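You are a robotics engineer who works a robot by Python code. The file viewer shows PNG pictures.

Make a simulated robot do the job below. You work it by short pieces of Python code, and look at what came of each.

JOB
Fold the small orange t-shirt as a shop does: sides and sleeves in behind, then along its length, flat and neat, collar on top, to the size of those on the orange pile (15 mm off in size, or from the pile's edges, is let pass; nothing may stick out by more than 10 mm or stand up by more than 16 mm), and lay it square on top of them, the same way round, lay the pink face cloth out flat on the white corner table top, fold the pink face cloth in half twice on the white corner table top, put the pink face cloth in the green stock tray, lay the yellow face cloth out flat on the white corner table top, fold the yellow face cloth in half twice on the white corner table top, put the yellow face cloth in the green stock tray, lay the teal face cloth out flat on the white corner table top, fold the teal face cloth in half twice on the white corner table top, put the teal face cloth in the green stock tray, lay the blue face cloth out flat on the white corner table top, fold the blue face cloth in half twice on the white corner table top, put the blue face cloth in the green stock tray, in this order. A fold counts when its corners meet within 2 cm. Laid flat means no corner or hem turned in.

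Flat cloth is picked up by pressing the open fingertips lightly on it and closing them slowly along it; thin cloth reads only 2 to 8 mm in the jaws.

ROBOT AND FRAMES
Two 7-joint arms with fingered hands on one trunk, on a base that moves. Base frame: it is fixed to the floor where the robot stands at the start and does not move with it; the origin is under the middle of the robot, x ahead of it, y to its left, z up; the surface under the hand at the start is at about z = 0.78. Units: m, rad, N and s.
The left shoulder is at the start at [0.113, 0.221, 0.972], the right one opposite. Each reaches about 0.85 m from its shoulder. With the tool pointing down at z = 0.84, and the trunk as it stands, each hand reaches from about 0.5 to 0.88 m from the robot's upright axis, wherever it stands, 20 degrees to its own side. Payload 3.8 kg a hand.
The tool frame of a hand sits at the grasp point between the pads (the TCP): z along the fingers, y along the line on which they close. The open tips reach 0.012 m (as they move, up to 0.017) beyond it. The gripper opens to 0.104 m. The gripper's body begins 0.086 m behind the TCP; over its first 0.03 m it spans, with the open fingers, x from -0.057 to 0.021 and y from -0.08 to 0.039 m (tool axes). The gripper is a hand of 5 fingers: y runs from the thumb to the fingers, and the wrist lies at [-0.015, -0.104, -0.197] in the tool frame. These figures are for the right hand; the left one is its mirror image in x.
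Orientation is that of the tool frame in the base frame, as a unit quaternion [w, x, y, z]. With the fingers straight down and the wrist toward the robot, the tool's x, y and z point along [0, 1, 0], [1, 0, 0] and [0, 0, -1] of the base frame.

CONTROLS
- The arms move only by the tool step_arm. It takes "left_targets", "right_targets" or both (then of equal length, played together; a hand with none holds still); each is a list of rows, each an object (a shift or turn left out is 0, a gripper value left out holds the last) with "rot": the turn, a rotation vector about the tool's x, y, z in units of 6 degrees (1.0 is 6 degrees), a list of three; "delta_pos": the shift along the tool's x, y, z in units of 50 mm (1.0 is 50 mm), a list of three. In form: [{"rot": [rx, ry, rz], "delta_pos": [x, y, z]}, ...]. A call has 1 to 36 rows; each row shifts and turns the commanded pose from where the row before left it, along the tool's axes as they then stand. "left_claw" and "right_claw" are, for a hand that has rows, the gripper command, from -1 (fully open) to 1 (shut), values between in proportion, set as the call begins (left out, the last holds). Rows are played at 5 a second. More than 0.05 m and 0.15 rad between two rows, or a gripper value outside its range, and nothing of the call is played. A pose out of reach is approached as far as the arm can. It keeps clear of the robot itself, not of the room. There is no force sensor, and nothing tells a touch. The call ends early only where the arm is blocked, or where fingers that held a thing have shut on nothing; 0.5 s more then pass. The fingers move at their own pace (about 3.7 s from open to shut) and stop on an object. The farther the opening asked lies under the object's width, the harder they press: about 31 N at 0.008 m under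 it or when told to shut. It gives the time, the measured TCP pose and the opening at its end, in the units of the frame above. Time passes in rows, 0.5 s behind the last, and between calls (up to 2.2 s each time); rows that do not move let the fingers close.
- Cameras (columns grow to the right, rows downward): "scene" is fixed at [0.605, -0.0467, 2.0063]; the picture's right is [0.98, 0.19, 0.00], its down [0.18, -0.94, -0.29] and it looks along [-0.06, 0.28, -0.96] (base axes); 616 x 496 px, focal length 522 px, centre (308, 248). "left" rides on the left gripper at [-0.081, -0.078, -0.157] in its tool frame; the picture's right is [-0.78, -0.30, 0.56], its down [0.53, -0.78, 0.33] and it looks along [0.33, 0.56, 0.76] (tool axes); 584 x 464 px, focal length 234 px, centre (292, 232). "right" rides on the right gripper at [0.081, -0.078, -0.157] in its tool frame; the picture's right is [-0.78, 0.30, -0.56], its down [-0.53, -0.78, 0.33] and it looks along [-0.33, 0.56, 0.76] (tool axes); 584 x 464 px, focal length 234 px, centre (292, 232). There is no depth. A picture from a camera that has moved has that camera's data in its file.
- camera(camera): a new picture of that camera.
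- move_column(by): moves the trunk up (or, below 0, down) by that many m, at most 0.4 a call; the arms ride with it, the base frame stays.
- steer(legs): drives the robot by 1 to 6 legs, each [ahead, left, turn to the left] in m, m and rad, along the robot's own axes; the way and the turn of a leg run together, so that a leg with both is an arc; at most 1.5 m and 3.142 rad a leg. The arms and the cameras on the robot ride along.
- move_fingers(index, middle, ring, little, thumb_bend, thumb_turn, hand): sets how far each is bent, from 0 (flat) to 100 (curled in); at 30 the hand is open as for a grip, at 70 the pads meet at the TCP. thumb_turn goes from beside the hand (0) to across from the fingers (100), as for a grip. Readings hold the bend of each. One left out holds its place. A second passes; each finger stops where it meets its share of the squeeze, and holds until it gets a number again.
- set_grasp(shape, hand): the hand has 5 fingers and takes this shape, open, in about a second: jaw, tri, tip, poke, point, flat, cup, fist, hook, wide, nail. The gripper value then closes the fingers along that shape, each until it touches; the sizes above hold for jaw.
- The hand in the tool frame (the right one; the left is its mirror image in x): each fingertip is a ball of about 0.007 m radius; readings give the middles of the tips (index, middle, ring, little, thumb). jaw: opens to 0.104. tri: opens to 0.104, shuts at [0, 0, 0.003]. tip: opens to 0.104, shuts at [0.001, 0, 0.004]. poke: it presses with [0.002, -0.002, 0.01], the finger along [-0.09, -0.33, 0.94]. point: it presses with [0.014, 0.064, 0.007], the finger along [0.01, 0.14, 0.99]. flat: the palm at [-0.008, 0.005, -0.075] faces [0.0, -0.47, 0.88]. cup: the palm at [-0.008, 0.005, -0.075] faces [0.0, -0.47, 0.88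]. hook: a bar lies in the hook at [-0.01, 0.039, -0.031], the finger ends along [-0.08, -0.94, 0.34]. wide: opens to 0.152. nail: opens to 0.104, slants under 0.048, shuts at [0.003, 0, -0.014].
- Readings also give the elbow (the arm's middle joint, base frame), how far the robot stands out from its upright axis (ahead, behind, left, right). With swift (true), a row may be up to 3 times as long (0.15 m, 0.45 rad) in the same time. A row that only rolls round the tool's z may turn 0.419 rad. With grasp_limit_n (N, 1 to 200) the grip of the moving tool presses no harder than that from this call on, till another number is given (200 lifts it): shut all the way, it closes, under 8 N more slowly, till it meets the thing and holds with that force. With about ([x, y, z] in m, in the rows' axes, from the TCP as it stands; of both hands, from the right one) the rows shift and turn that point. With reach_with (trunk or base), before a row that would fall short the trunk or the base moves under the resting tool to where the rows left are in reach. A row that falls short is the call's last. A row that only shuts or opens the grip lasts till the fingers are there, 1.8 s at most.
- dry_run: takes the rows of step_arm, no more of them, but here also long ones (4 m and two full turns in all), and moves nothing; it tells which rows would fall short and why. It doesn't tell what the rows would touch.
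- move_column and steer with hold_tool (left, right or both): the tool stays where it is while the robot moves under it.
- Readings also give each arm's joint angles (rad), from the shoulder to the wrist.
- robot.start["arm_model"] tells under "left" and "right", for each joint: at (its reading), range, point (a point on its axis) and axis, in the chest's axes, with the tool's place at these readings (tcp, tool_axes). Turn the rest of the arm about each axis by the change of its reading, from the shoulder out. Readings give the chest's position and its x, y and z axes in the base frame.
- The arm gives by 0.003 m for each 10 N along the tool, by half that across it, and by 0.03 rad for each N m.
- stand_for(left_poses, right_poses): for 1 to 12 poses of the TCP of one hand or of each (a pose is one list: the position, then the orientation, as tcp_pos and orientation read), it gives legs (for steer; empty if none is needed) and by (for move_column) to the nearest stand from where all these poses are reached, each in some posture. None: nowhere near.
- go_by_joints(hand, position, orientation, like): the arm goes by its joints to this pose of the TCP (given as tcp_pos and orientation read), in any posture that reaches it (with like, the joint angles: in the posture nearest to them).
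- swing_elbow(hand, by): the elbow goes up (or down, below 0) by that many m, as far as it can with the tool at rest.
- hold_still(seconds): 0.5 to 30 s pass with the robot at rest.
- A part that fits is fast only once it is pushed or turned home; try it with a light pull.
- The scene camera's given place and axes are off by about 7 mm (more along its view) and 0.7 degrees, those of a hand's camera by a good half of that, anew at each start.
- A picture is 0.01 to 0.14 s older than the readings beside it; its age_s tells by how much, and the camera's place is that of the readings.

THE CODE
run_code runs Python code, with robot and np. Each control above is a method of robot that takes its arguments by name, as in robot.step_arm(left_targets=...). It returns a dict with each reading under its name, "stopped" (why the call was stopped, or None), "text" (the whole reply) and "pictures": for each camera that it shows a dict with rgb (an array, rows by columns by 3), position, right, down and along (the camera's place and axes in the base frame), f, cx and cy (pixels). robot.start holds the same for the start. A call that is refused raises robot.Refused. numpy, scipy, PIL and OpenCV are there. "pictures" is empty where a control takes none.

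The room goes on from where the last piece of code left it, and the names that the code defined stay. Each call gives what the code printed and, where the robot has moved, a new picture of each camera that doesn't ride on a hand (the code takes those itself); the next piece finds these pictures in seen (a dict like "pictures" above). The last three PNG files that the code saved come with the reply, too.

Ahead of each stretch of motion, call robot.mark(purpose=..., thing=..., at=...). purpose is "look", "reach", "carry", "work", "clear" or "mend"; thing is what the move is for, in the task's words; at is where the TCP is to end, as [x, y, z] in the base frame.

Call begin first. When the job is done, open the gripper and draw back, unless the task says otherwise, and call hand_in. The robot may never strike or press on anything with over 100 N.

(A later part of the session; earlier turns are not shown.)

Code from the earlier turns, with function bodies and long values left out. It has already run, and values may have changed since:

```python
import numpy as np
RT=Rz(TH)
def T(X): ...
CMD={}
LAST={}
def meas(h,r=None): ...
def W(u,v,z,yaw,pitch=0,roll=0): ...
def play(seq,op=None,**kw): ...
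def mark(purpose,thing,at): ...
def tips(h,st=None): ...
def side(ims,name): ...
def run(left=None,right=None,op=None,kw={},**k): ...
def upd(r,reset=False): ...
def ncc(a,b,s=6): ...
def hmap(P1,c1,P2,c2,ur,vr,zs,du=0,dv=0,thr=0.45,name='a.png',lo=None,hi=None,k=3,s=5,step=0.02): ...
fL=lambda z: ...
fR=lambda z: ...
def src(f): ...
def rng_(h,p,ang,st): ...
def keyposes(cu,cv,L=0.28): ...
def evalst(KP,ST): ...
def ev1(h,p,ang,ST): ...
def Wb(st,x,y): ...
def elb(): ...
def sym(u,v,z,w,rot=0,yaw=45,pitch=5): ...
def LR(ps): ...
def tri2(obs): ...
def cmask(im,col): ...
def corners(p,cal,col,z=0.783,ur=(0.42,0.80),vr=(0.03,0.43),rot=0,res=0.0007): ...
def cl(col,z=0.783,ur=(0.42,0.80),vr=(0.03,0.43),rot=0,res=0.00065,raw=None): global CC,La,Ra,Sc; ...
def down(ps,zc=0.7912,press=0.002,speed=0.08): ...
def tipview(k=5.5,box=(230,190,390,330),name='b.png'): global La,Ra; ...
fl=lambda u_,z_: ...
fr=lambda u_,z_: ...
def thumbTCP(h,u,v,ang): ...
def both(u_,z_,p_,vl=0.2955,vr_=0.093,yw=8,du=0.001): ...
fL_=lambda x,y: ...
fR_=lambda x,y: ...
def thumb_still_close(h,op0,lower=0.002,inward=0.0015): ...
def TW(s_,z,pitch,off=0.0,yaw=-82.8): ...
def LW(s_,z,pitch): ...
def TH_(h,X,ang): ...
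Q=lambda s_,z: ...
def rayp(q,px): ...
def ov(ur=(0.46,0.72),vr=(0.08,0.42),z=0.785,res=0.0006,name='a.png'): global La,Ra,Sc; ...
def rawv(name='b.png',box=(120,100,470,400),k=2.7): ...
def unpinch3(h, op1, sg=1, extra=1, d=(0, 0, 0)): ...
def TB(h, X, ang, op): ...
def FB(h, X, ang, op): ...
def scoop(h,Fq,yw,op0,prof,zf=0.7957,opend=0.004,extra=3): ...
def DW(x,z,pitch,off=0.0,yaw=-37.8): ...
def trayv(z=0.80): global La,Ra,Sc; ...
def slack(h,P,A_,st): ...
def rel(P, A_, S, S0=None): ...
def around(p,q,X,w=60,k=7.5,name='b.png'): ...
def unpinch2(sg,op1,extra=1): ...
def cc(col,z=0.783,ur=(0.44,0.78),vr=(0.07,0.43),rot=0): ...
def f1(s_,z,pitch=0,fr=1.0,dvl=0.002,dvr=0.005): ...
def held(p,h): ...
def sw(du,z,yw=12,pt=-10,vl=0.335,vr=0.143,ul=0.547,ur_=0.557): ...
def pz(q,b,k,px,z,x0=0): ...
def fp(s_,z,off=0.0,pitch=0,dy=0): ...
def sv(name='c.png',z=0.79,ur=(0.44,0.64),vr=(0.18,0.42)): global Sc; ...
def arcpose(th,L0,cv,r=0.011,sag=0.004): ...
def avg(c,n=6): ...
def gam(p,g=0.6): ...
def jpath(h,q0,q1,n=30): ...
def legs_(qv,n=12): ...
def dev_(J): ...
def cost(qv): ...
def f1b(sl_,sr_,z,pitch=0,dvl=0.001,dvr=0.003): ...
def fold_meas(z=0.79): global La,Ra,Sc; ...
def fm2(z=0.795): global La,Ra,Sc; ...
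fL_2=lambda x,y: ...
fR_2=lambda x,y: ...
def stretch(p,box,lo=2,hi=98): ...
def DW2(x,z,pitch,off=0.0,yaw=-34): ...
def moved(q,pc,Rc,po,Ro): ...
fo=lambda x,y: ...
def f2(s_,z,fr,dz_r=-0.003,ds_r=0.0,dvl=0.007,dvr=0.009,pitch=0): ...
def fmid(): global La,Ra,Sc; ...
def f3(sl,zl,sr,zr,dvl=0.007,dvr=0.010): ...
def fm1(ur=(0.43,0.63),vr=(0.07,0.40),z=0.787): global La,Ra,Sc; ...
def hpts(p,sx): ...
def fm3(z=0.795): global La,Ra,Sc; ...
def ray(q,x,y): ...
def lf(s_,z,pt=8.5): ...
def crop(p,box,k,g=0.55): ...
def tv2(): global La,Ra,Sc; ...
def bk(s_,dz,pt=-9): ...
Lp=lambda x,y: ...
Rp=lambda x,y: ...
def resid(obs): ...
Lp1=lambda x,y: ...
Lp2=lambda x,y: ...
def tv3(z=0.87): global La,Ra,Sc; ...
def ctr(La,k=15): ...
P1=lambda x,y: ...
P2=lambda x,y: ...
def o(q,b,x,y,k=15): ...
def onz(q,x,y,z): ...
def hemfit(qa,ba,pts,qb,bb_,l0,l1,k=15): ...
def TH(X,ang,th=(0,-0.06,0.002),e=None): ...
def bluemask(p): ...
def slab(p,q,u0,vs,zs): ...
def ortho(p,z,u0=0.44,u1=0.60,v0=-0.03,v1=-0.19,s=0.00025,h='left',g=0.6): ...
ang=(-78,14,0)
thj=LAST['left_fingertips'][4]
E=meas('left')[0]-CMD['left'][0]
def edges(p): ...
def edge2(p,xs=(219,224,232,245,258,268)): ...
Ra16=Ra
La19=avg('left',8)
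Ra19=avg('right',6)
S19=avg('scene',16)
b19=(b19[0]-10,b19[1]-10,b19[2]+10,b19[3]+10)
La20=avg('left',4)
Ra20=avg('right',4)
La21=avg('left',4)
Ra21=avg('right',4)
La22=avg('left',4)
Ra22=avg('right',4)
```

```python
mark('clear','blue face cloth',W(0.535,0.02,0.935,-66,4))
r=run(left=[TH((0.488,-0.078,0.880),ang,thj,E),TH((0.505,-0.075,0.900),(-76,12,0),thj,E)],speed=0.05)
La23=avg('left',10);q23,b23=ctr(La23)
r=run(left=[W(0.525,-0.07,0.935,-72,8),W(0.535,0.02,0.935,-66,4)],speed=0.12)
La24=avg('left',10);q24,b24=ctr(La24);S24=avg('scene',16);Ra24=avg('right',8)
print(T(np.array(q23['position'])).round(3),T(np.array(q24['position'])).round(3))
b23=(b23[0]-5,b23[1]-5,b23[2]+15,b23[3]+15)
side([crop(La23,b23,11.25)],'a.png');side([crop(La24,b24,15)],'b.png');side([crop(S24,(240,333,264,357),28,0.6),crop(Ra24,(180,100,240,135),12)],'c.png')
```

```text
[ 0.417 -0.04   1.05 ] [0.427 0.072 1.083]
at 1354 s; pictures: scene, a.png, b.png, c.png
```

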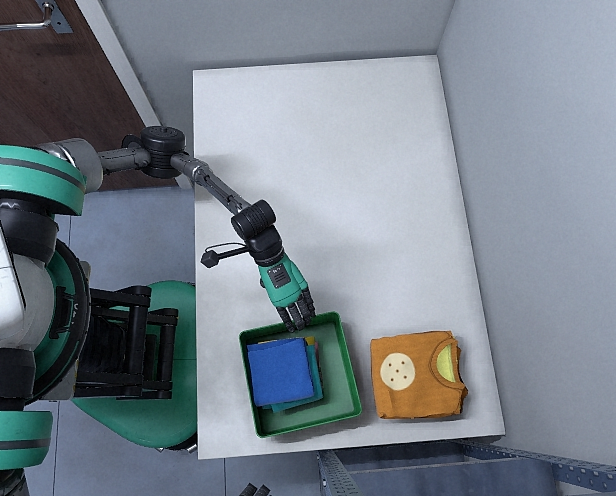

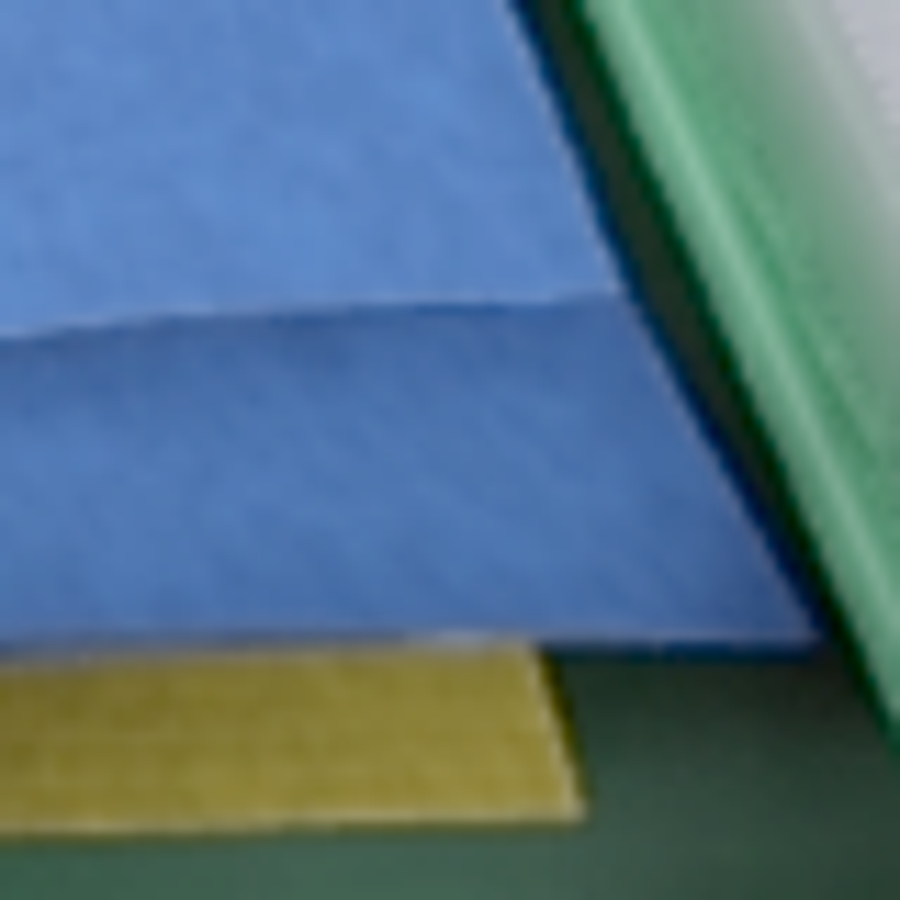

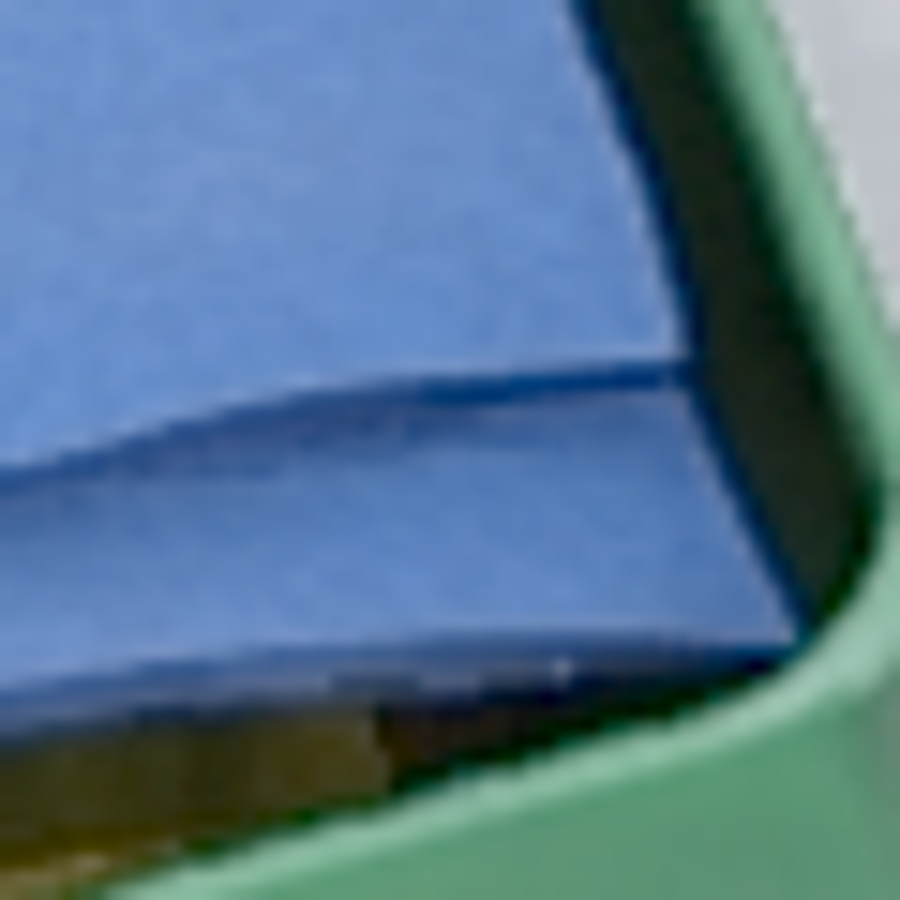

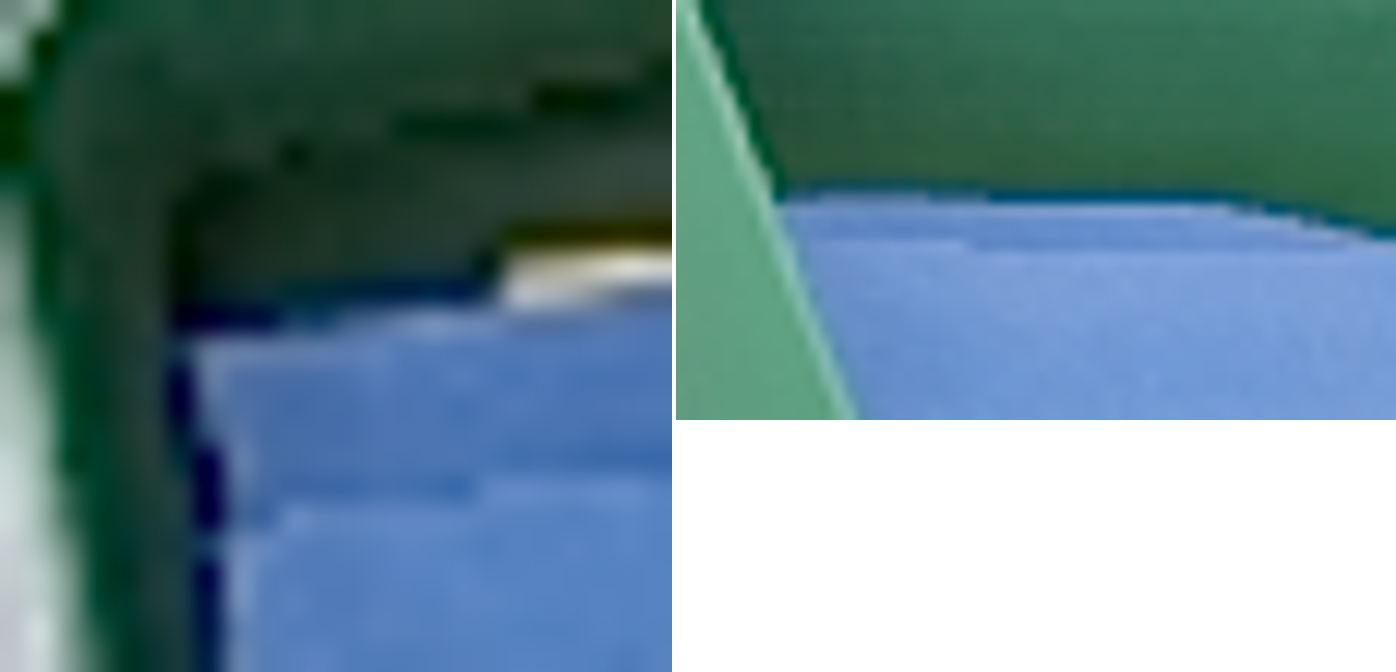

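```python
X4=resid([o(q23,b23,628,293,11.25),o(q24,b24,688,352)]);X3=resid([o(q23,b23,828,636,11.25),o(q24,b24,808,643)])
print('L4',X4,'\nL3',X3, np.linalg.norm((X4[0]-X3[0])[:2]),np.linalg.norm(X4[0]-X3[0]))
for z in (0.846,0.849,0.852): print('L2 tip',z,onz(q24,*o(q24,b24,572,685)[1:],z).round(4))
side([crop(La24,(b24[0]-110,b24[1]-50,b24[2]+30,b24[3]+40),6)],'a.png')
side([crop(La24,(b24[0]+10,b24[1]+30,b24[2],b24[3]),24,0.4)],'b.png')
side([crop(S24,(230,305,350,425),8,0.7)],'c.png')
```

```text
L4 (array([ 0.45145092, -0.06461399,  0.86435911]), [0.00016364268690603423, 0.00016364268690571834]) 
L3 (array([ 0.44876365, -0.04915427,  0.85051612]), [0.00026309065605505756, 0.00026309065605479394]) 0.01569153963510718 0.02092492840007831
L2 tip 0.846 [ 0.4636 -0.0518  0.846 ]
L2 tip 0.849 [ 0.4631 -0.0502  0.849 ]
L2 tip 0.852 [ 0.4627 -0.0486  0.852 ]
at 1354 s; pictures: a.png, b.png, c.png
```

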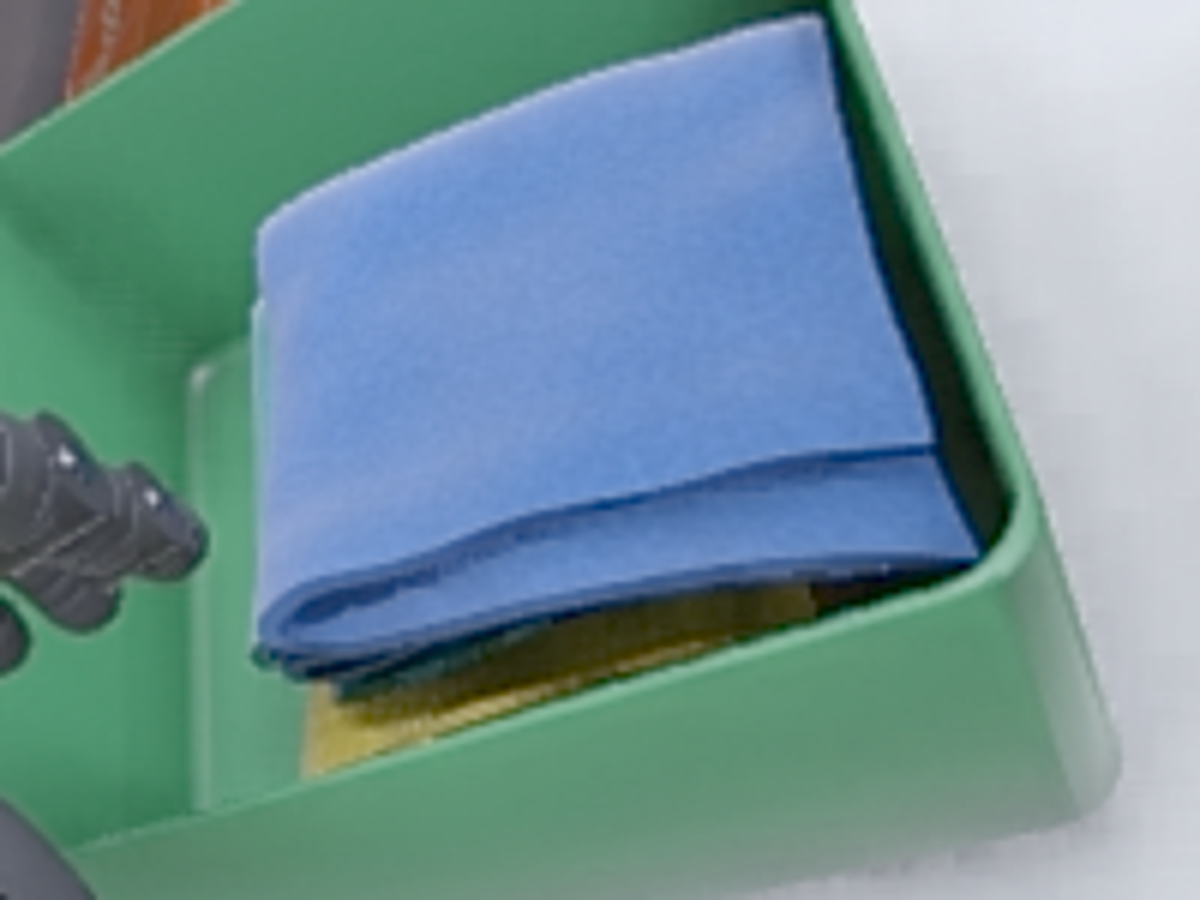

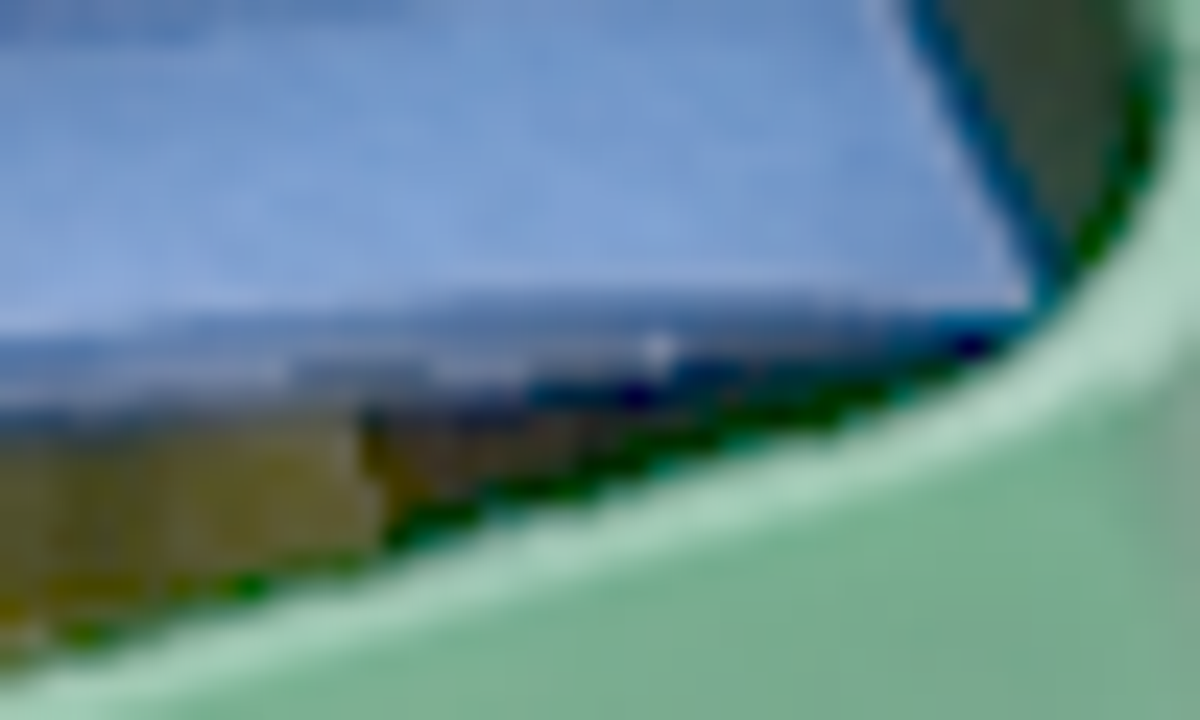

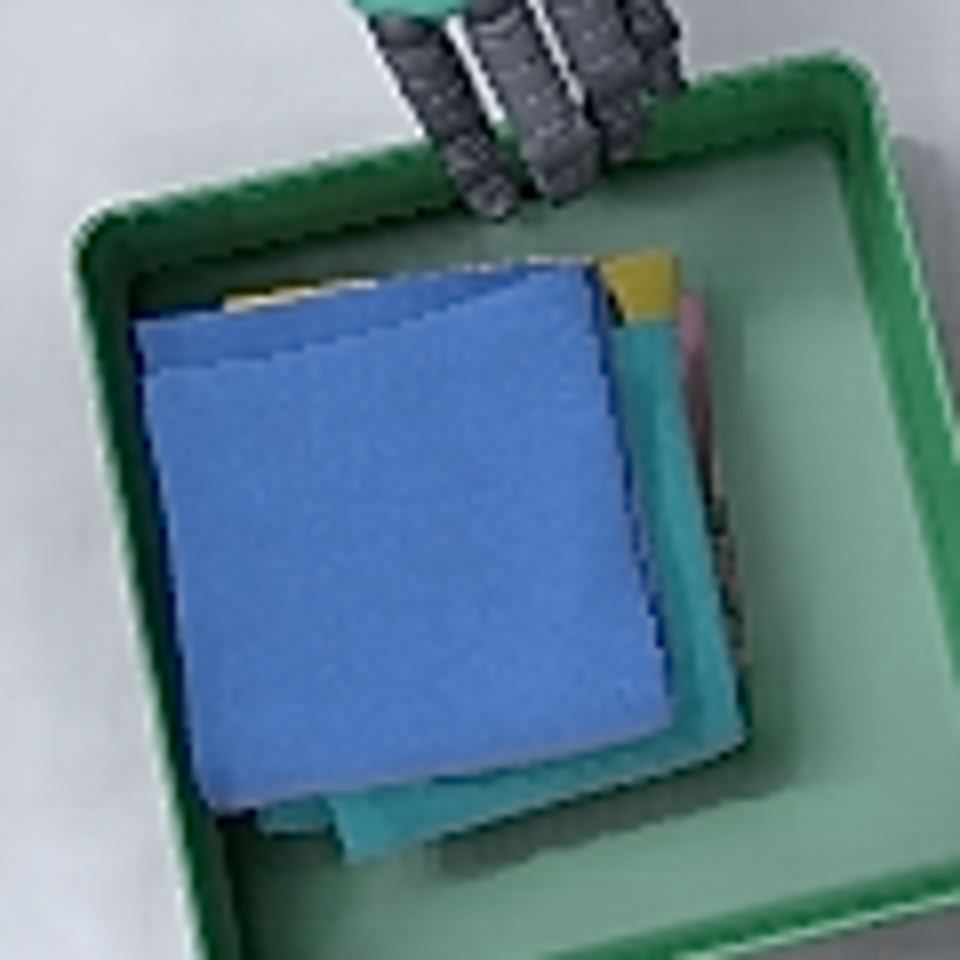

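```python
bw24=(b24[0]-110,b24[1]-50);bw23=(b23[0]-110,b23[1]-30)
side([crop(La23,(bw23[0],bw23[1],bw23[0]+200,bw23[1]+130),6)],'a.png')
side([crop(La24,(b24[0]-40,b24[1]+20,b24[0]+60,b24[1]+70),13,0.45)],'b.png')
print('L3 top edge');_=hemfit(q24,b24,[(0,690),(200,655),(400,635),(600,633)],q23,b23,(0*15/11.25,640*15/11.25),(828*15/11.25,634*15/11.25))
print('L4 top edge');_=hemfit(q24,b24,[(0,468),(200,412),(400,376),(600,358)],q23,b23,(0,337*15/11.25),(300*15/11.25,310*15/11.25))
```

```text
L3 top edge
(0, 690) [ 0.4964 -0.0488  0.8675] [-127.  852.]
(200, 655) [ 0.483  -0.0488  0.8665] [170. 849.]
(400, 635) [ 0.4708 -0.0488  0.8635] [477. 849.]
(600, 633) [ 0.4596 -0.0489  0.858 ] [790. 850.]
L4 top edge
(0, 468) [ 0.494  -0.0635  0.8725] [-172.  466.]
(200, 412) [ 0.48   -0.0637  0.873 ] [114. 439.]
(400, 376) [ 0.4677 -0.0642  0.8705] [409. 412.]
(600, 358) [ 0.4563 -0.065   0.8655] [710. 386.]
at 1354 s; pictures: a.png, b.png
```

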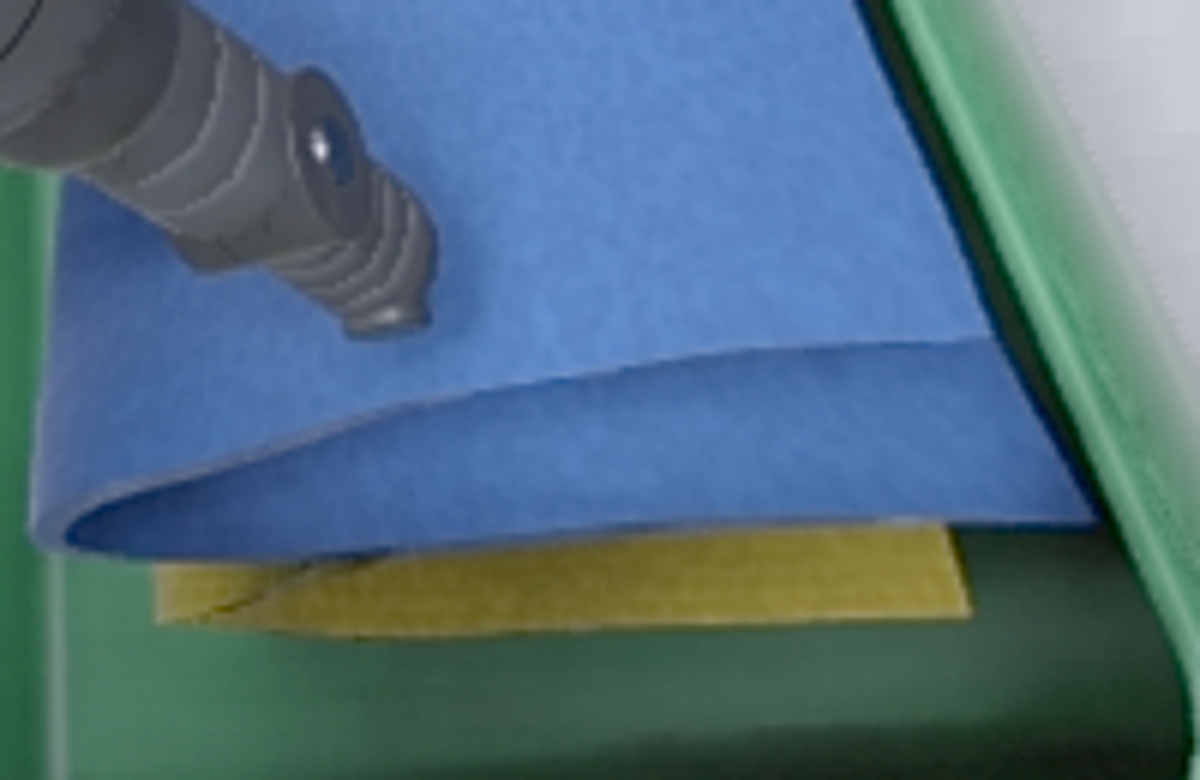

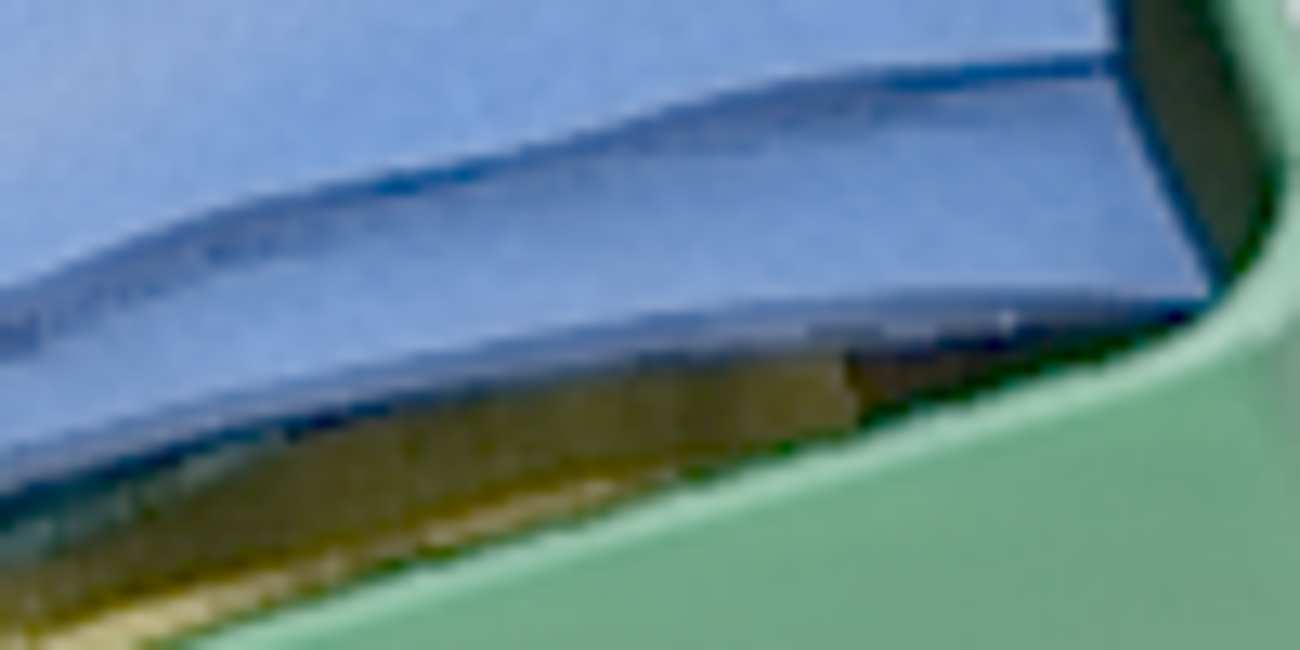

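```python
mark('mend','blue face cloth',W(0.487,-0.078,0.882,-78,6))
thj=LAST['left_fingertips'][4];print(thj)
r=run(left=[TH((0.492,-0.025,0.912),(-76,12,0),thj,E),TH((0.485,-0.038,0.890),ang,thj,E),TH((0.484,-0.039,0.8625),ang,thj,E)],speed=0.09)
print((tips('left')@RT).round(4)[[0,1,4]])
thj=LAST['left_fingertips'][4];E=meas('left')[0]-CMD['left'][0]
r=run(left=[TH((0.484,-0.0445,0.8635),ang,thj,E),TH((0.484,-0.0485,0.870),ang,thj,E),TH((0.484,-0.054,0.8745),ang,thj,E)],speed=0.016)
print((tips('left')@RT).round(4)[[0,1,4]])
La25=avg('left',6);Ra25=avg('right',6)
q25,b25=ctr(La25);side([crop(La25,(b25[0]-70,b25[1]-40,b25[2]+30,b25[3]+30),7)],'a.png');side([ortho(La25,0.852,0.44,0.60,-0.02,-0.10,0.00016)],'b.png')
```

```text
[0.0002, -0.0597, 0.0027]
[[ 0.5005 -0.1518  0.8908]
 [ 0.5176 -0.1505  0.8904]
 [ 0.4829 -0.0398  0.8621]]
[[ 0.5017 -0.1659  0.9027]
 [ 0.5187 -0.1647  0.9023]
 [ 0.4841 -0.0539  0.874 ]]
at 1359 s; pictures: scene, a.png, b.png
```

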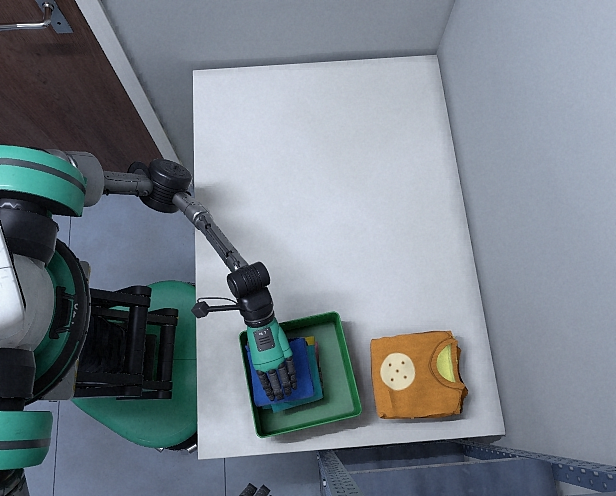

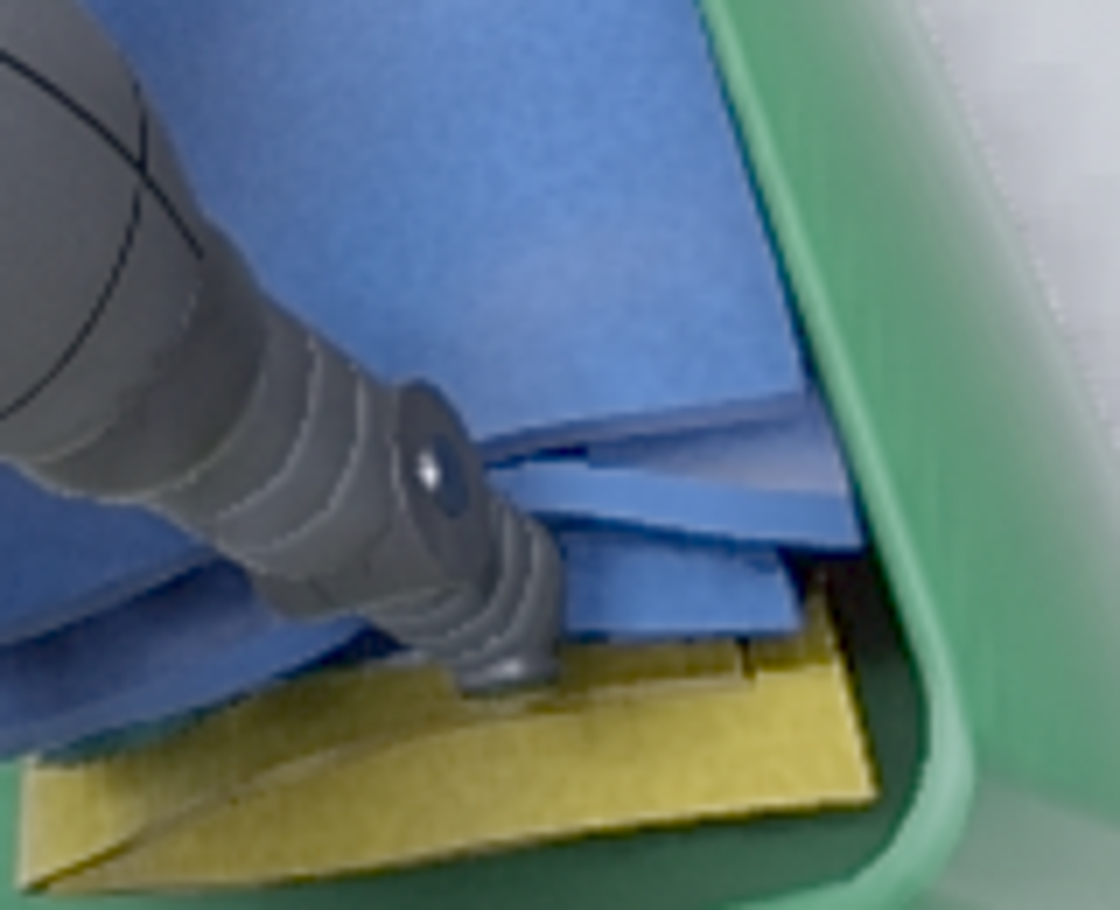

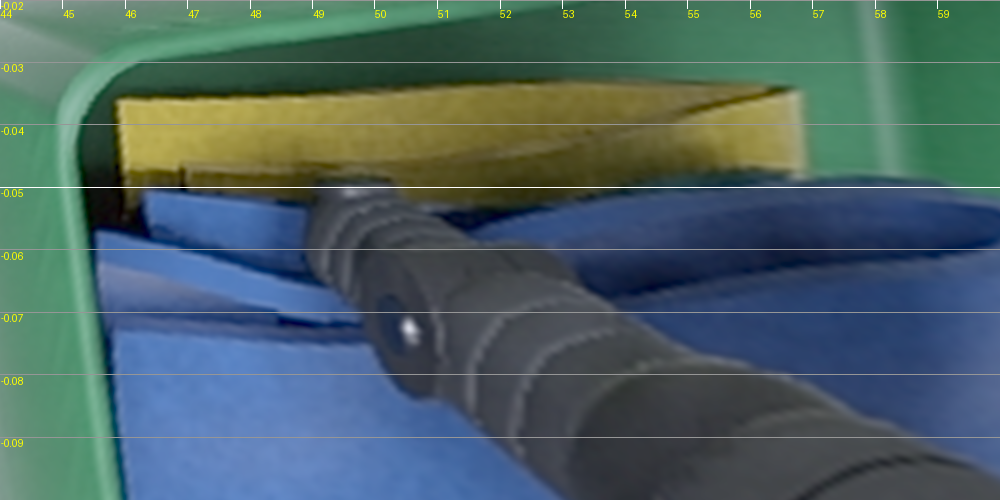

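```python
rows=[];n=18
for i in range(n+3):
    op=max(0.006,0.104-0.0056*(i+1));f=min(1,(i+1)/7);g=min(1,(i+1)/n)
    rows.append(TH((0.484,-0.054-0.013*f,0.8745+0.002*f),(-78,14-6*g,0),(0,-(op/2+0.0075),0.0028),E))
r=play({'left':rows},{'left':0},grasp_limit_n=15)
print(r['stopped'],r['left_opening'],r['left_bend'],(tips('left')@RT).round(4)[[0,1,2,4]],T(CMD['left'][0]))
La26=avg('left',6);Ra26=avg('right',6)
q26,b26=ctr(La26);side([crop(La26,(b26[0]-70,b26[1]-50,b26[2]+30,b26[3]+20),7)],'a.png');side([ortho(La26,0.852,0.44,0.60,-0.02,-0.10,0.00016)],'b.png')
side([crop(Ra24,(180,100,300,220),6),crop(Ra26,(180,100,300,220),6)],'c.png')
```

```text
None 0.0191 [32.0, 70.0, 71.0, 72.0, 70.0, 100.0] [[ 0.492  -0.1311  0.8847]
 [ 0.4972 -0.0776  0.8753]
 [ 0.5136 -0.0701  0.8801]
 [ 0.4848 -0.0678  0.8752]] [ 0.48601226 -0.075468    0.88221865]
at 1364 s; pictures: scene, a.png, b.png, c.png
```

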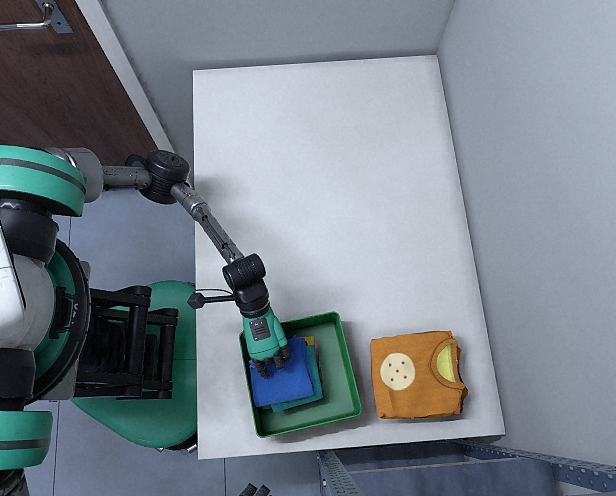

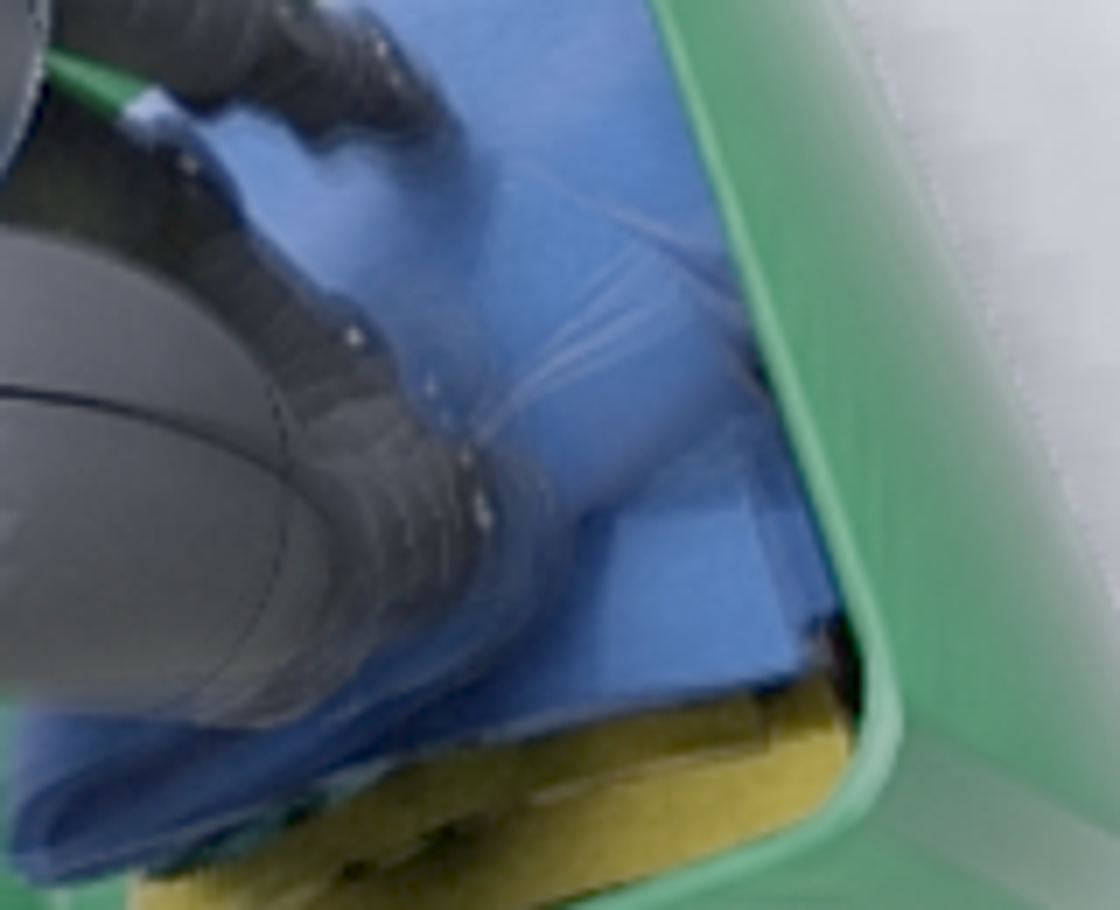

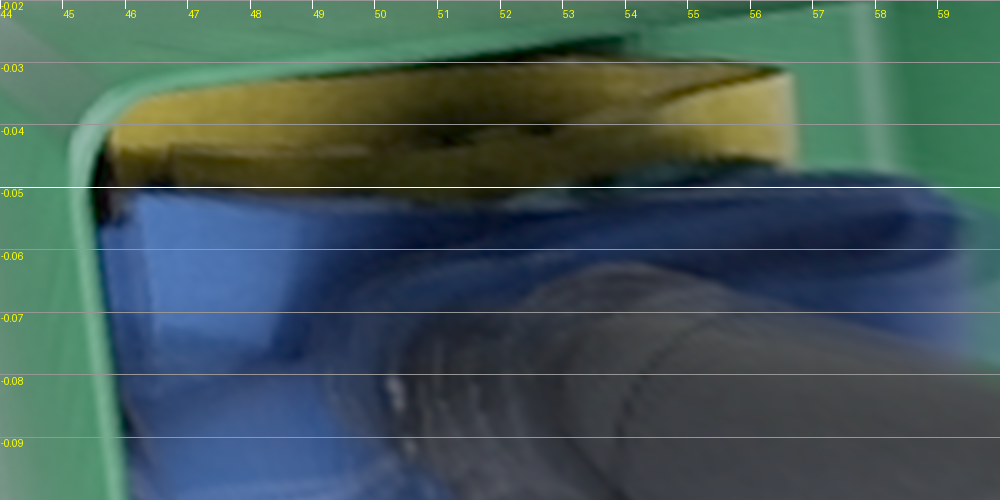

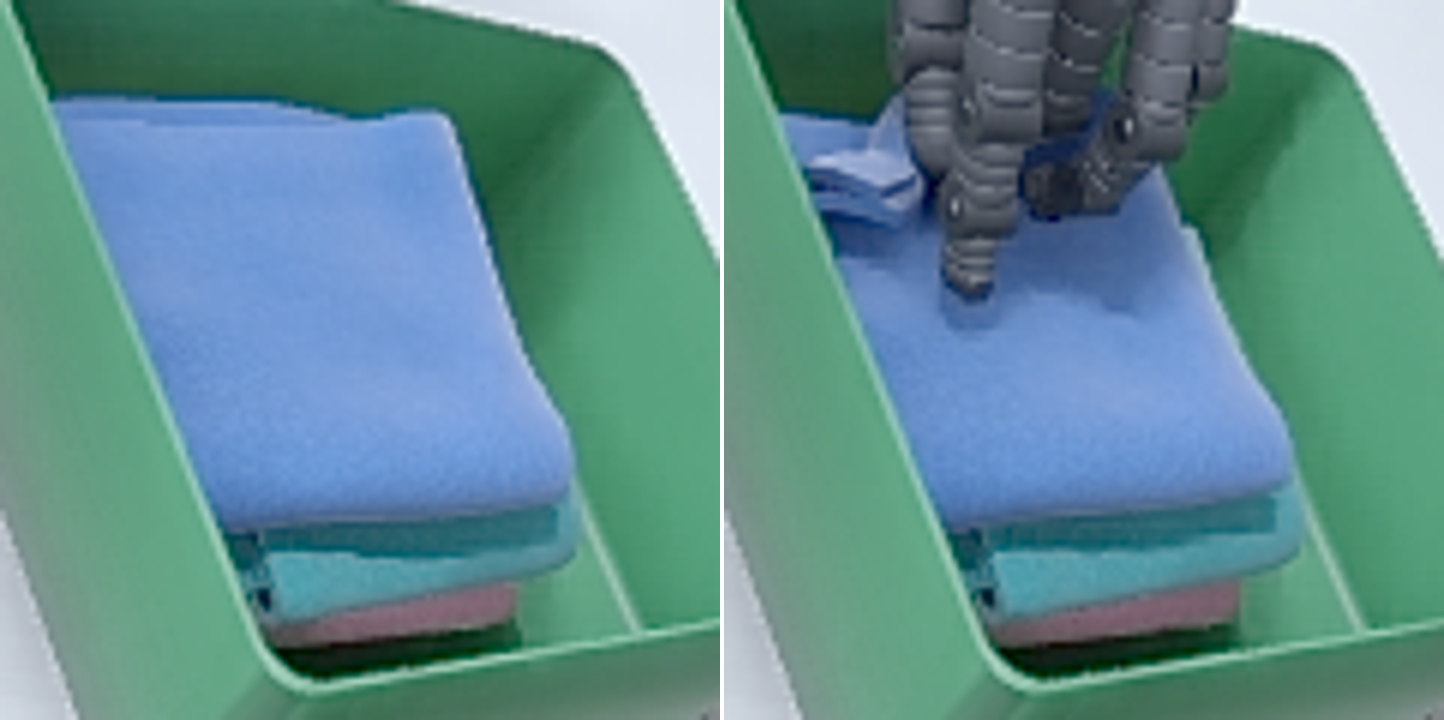

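```python
r=robot.camera(camera='left');print({k:r[k] for k in r if k in('left_bend','left_opening','left_fingertips','clock')})
La26=avg('left',4);Ra26=avg('right',4)
q26,b26=ctr(La26);side([crop(La26,(b26[0]-70,b26[1]-70,b26[2]+30,b26[3]+20),6.5)],'a.png');side([ortho(La26,0.852,0.44,0.60,-0.02,-0.10,0.00016)],'b.png')
side([crop(Ra24,(180,100,300,220),6),crop(Ra26,(180,100,300,220),6)],'c.png')
print(r['text'][:1500])
```

```text
{}
taken
at 1364 s; pictures: a.png, b.png, c.png
```

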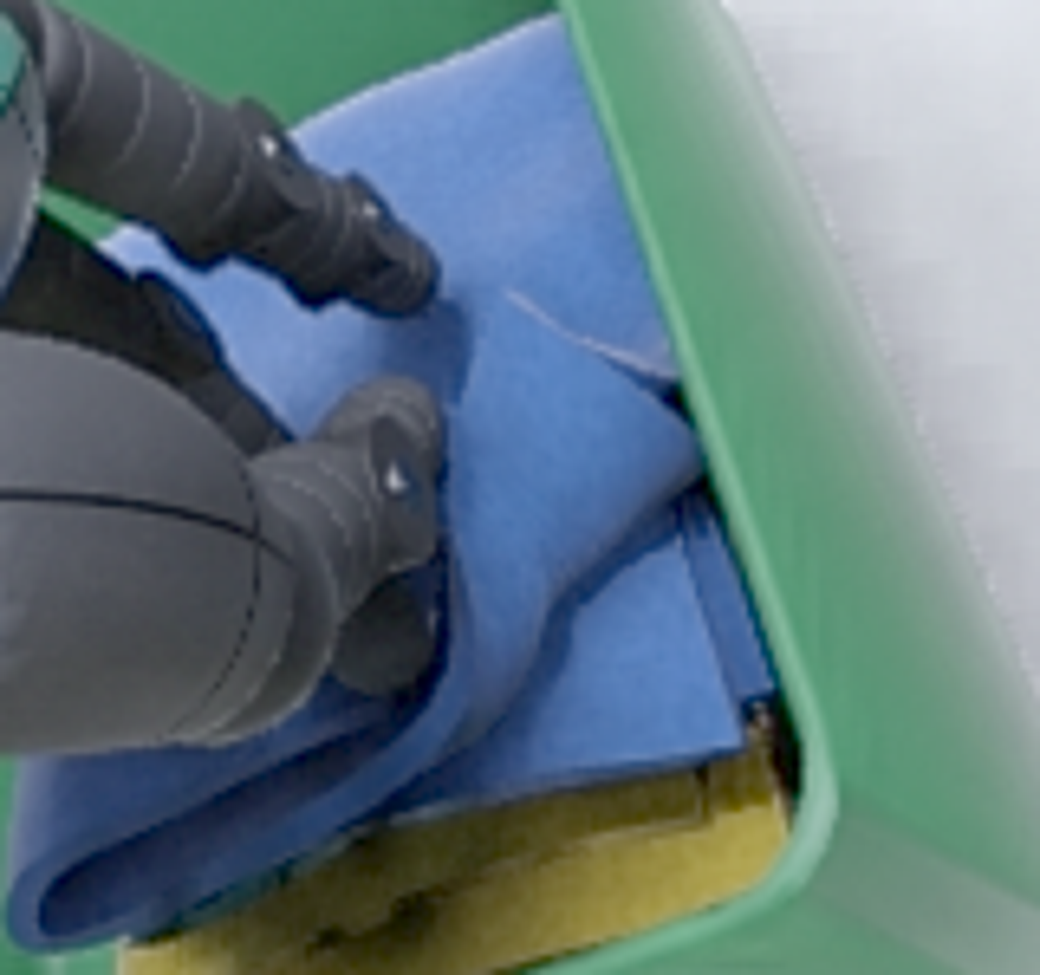

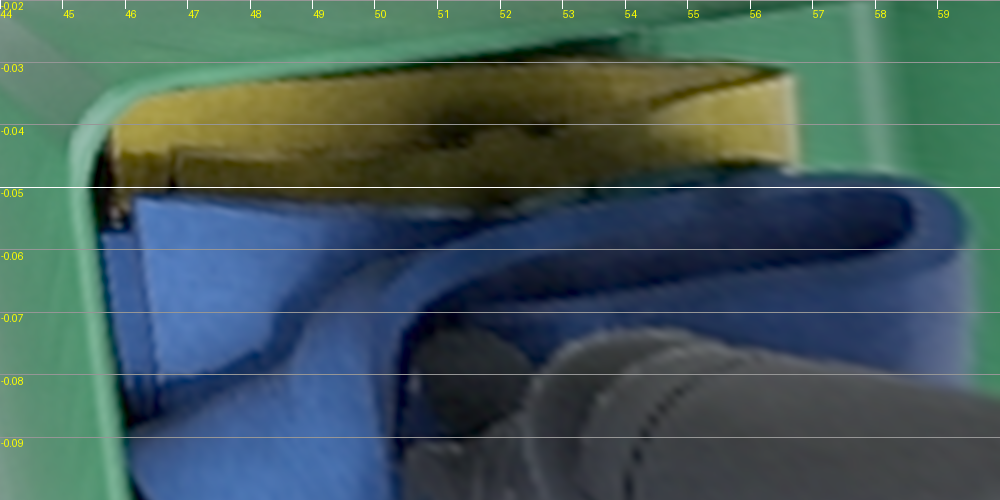

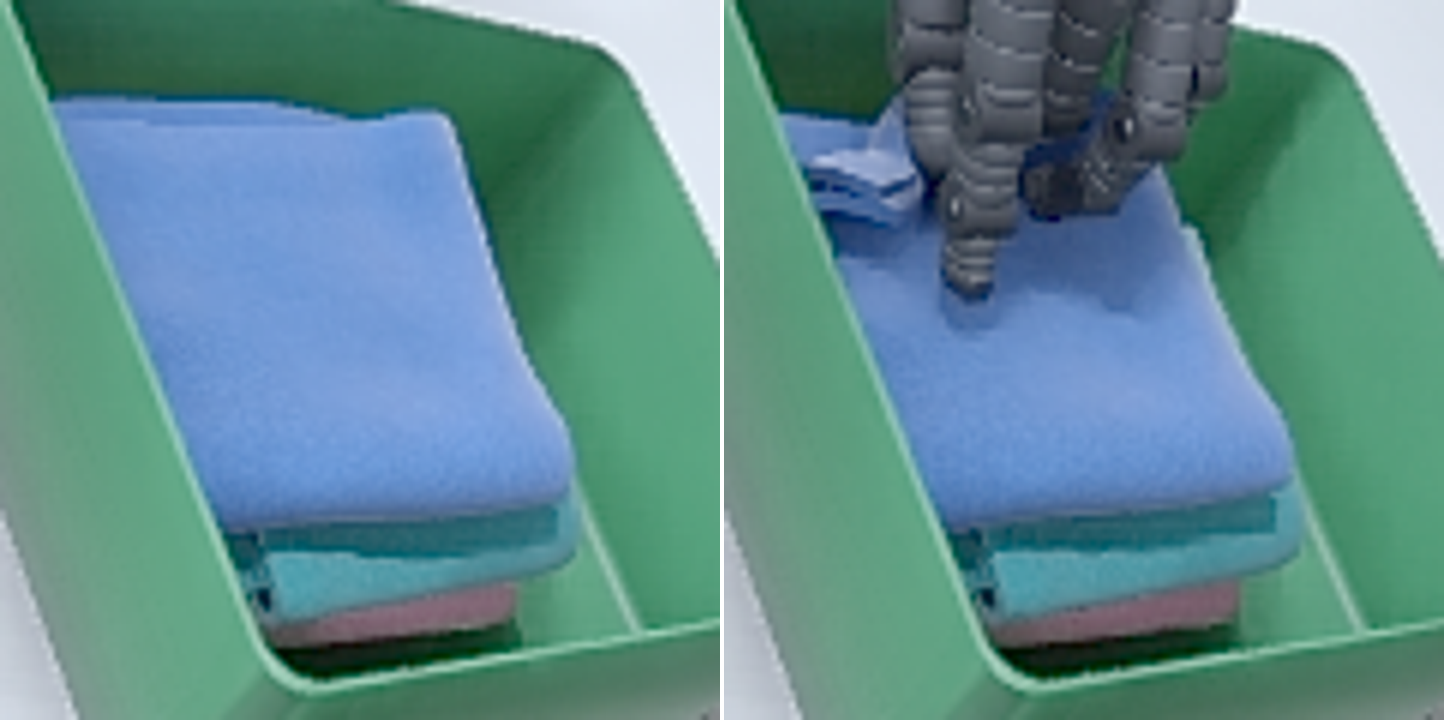

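```python
r=robot.hold_still(seconds=0.5);upd(r)
print(r['text'][:1200])
print(r['left_bend'],r['left_opening'],(tips('left')@RT).round(4))
La27=avg('left',4);Ra27=avg('right',6);S27=avg('scene',8)
side([crop(La27,(200,170,400,370),5)],'a.png')
side([crop(Ra27,(180,95,250,165),13)],'b.png');side([crop(S27,(235,330,295,390),14,0.6)],'c.png')
```

```text
clock: 1364.5
left_tcp_pos: [0.489, 0.0567, 0.8802]
left_orientation: [0.068, 0.969, 0.238, 0.018]
left_opening: 0.0191
left_shape: jaw
left_bend: [39.0, 74.0, 59.0, 59.0, 75.0, 100.0]
left_fingertips: [[-0.0062, 0.0442, 0.0071], [0.0108, -0.0061, 0.0012], [0.0283, 0.0221, 0.0009], [0.0431, 0.0234, -0.0116], [-0.0026, 0.0142, -0.0048]]
left_joint angles: [0.742, 0.44, -0.808, 1.888, 1.037, -1.204, -0.325]
left_elbow: [0.201, 0.38, 0.957]
right_tcp_pos: [0.5227, -0.2205, 0.9996]
right_orientation: [0.006, 0.209, 0.978, 0.026]
right_opening: 0.0411
right_shape: jaw
right_bend: [54.0, 54.0, 54.0, 55.0, 53.0, 100.0]
right_fingertips: [[0.0064, 0.0281, 0.0042], [-0.0106, 0.0264, 0.0041], [-0.0282, 0.028, 0.0004], [-0.0431, 0.03, -0.0126], [0.0005, -0.0282, 0.0028]]
right_joint angles: [0.239, 1.019, 0.281, 1.998, 1.599, -1.562, -0.576]
right_elbow: [0.2221, -0.43, 1.0261]
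trunk travel left (down, up): [-0.244, 0.213]
robot x, y, heading: [0.0461, 0.0206, 0.183]
stands out: [0.51, 0.36, 0.4, 0.55]
chest position: [0.0502, 0.0197, 1.1723]
chest axes: [[0.9755, 0.1848, -0.1191], [-0.1861, 0.9825, 0.0001], [0.1171, 0.0221, 0.9929]]
[39.0, 74.0, 59.0, 59.0, 75.0, 100.0] 0.0191 [[ 0.4897 -0.1211  0.8794]
 [ 0.4957 -0.068   0.8782]
 [ 0.5186 -0.0916  0.8825]
 [ 0.533  -0.0881  0.8951]
 [ 0.4866 -0.0897  0.8869]]
at 1365 s; pictures: scene, a.png, b.png, c.png
```

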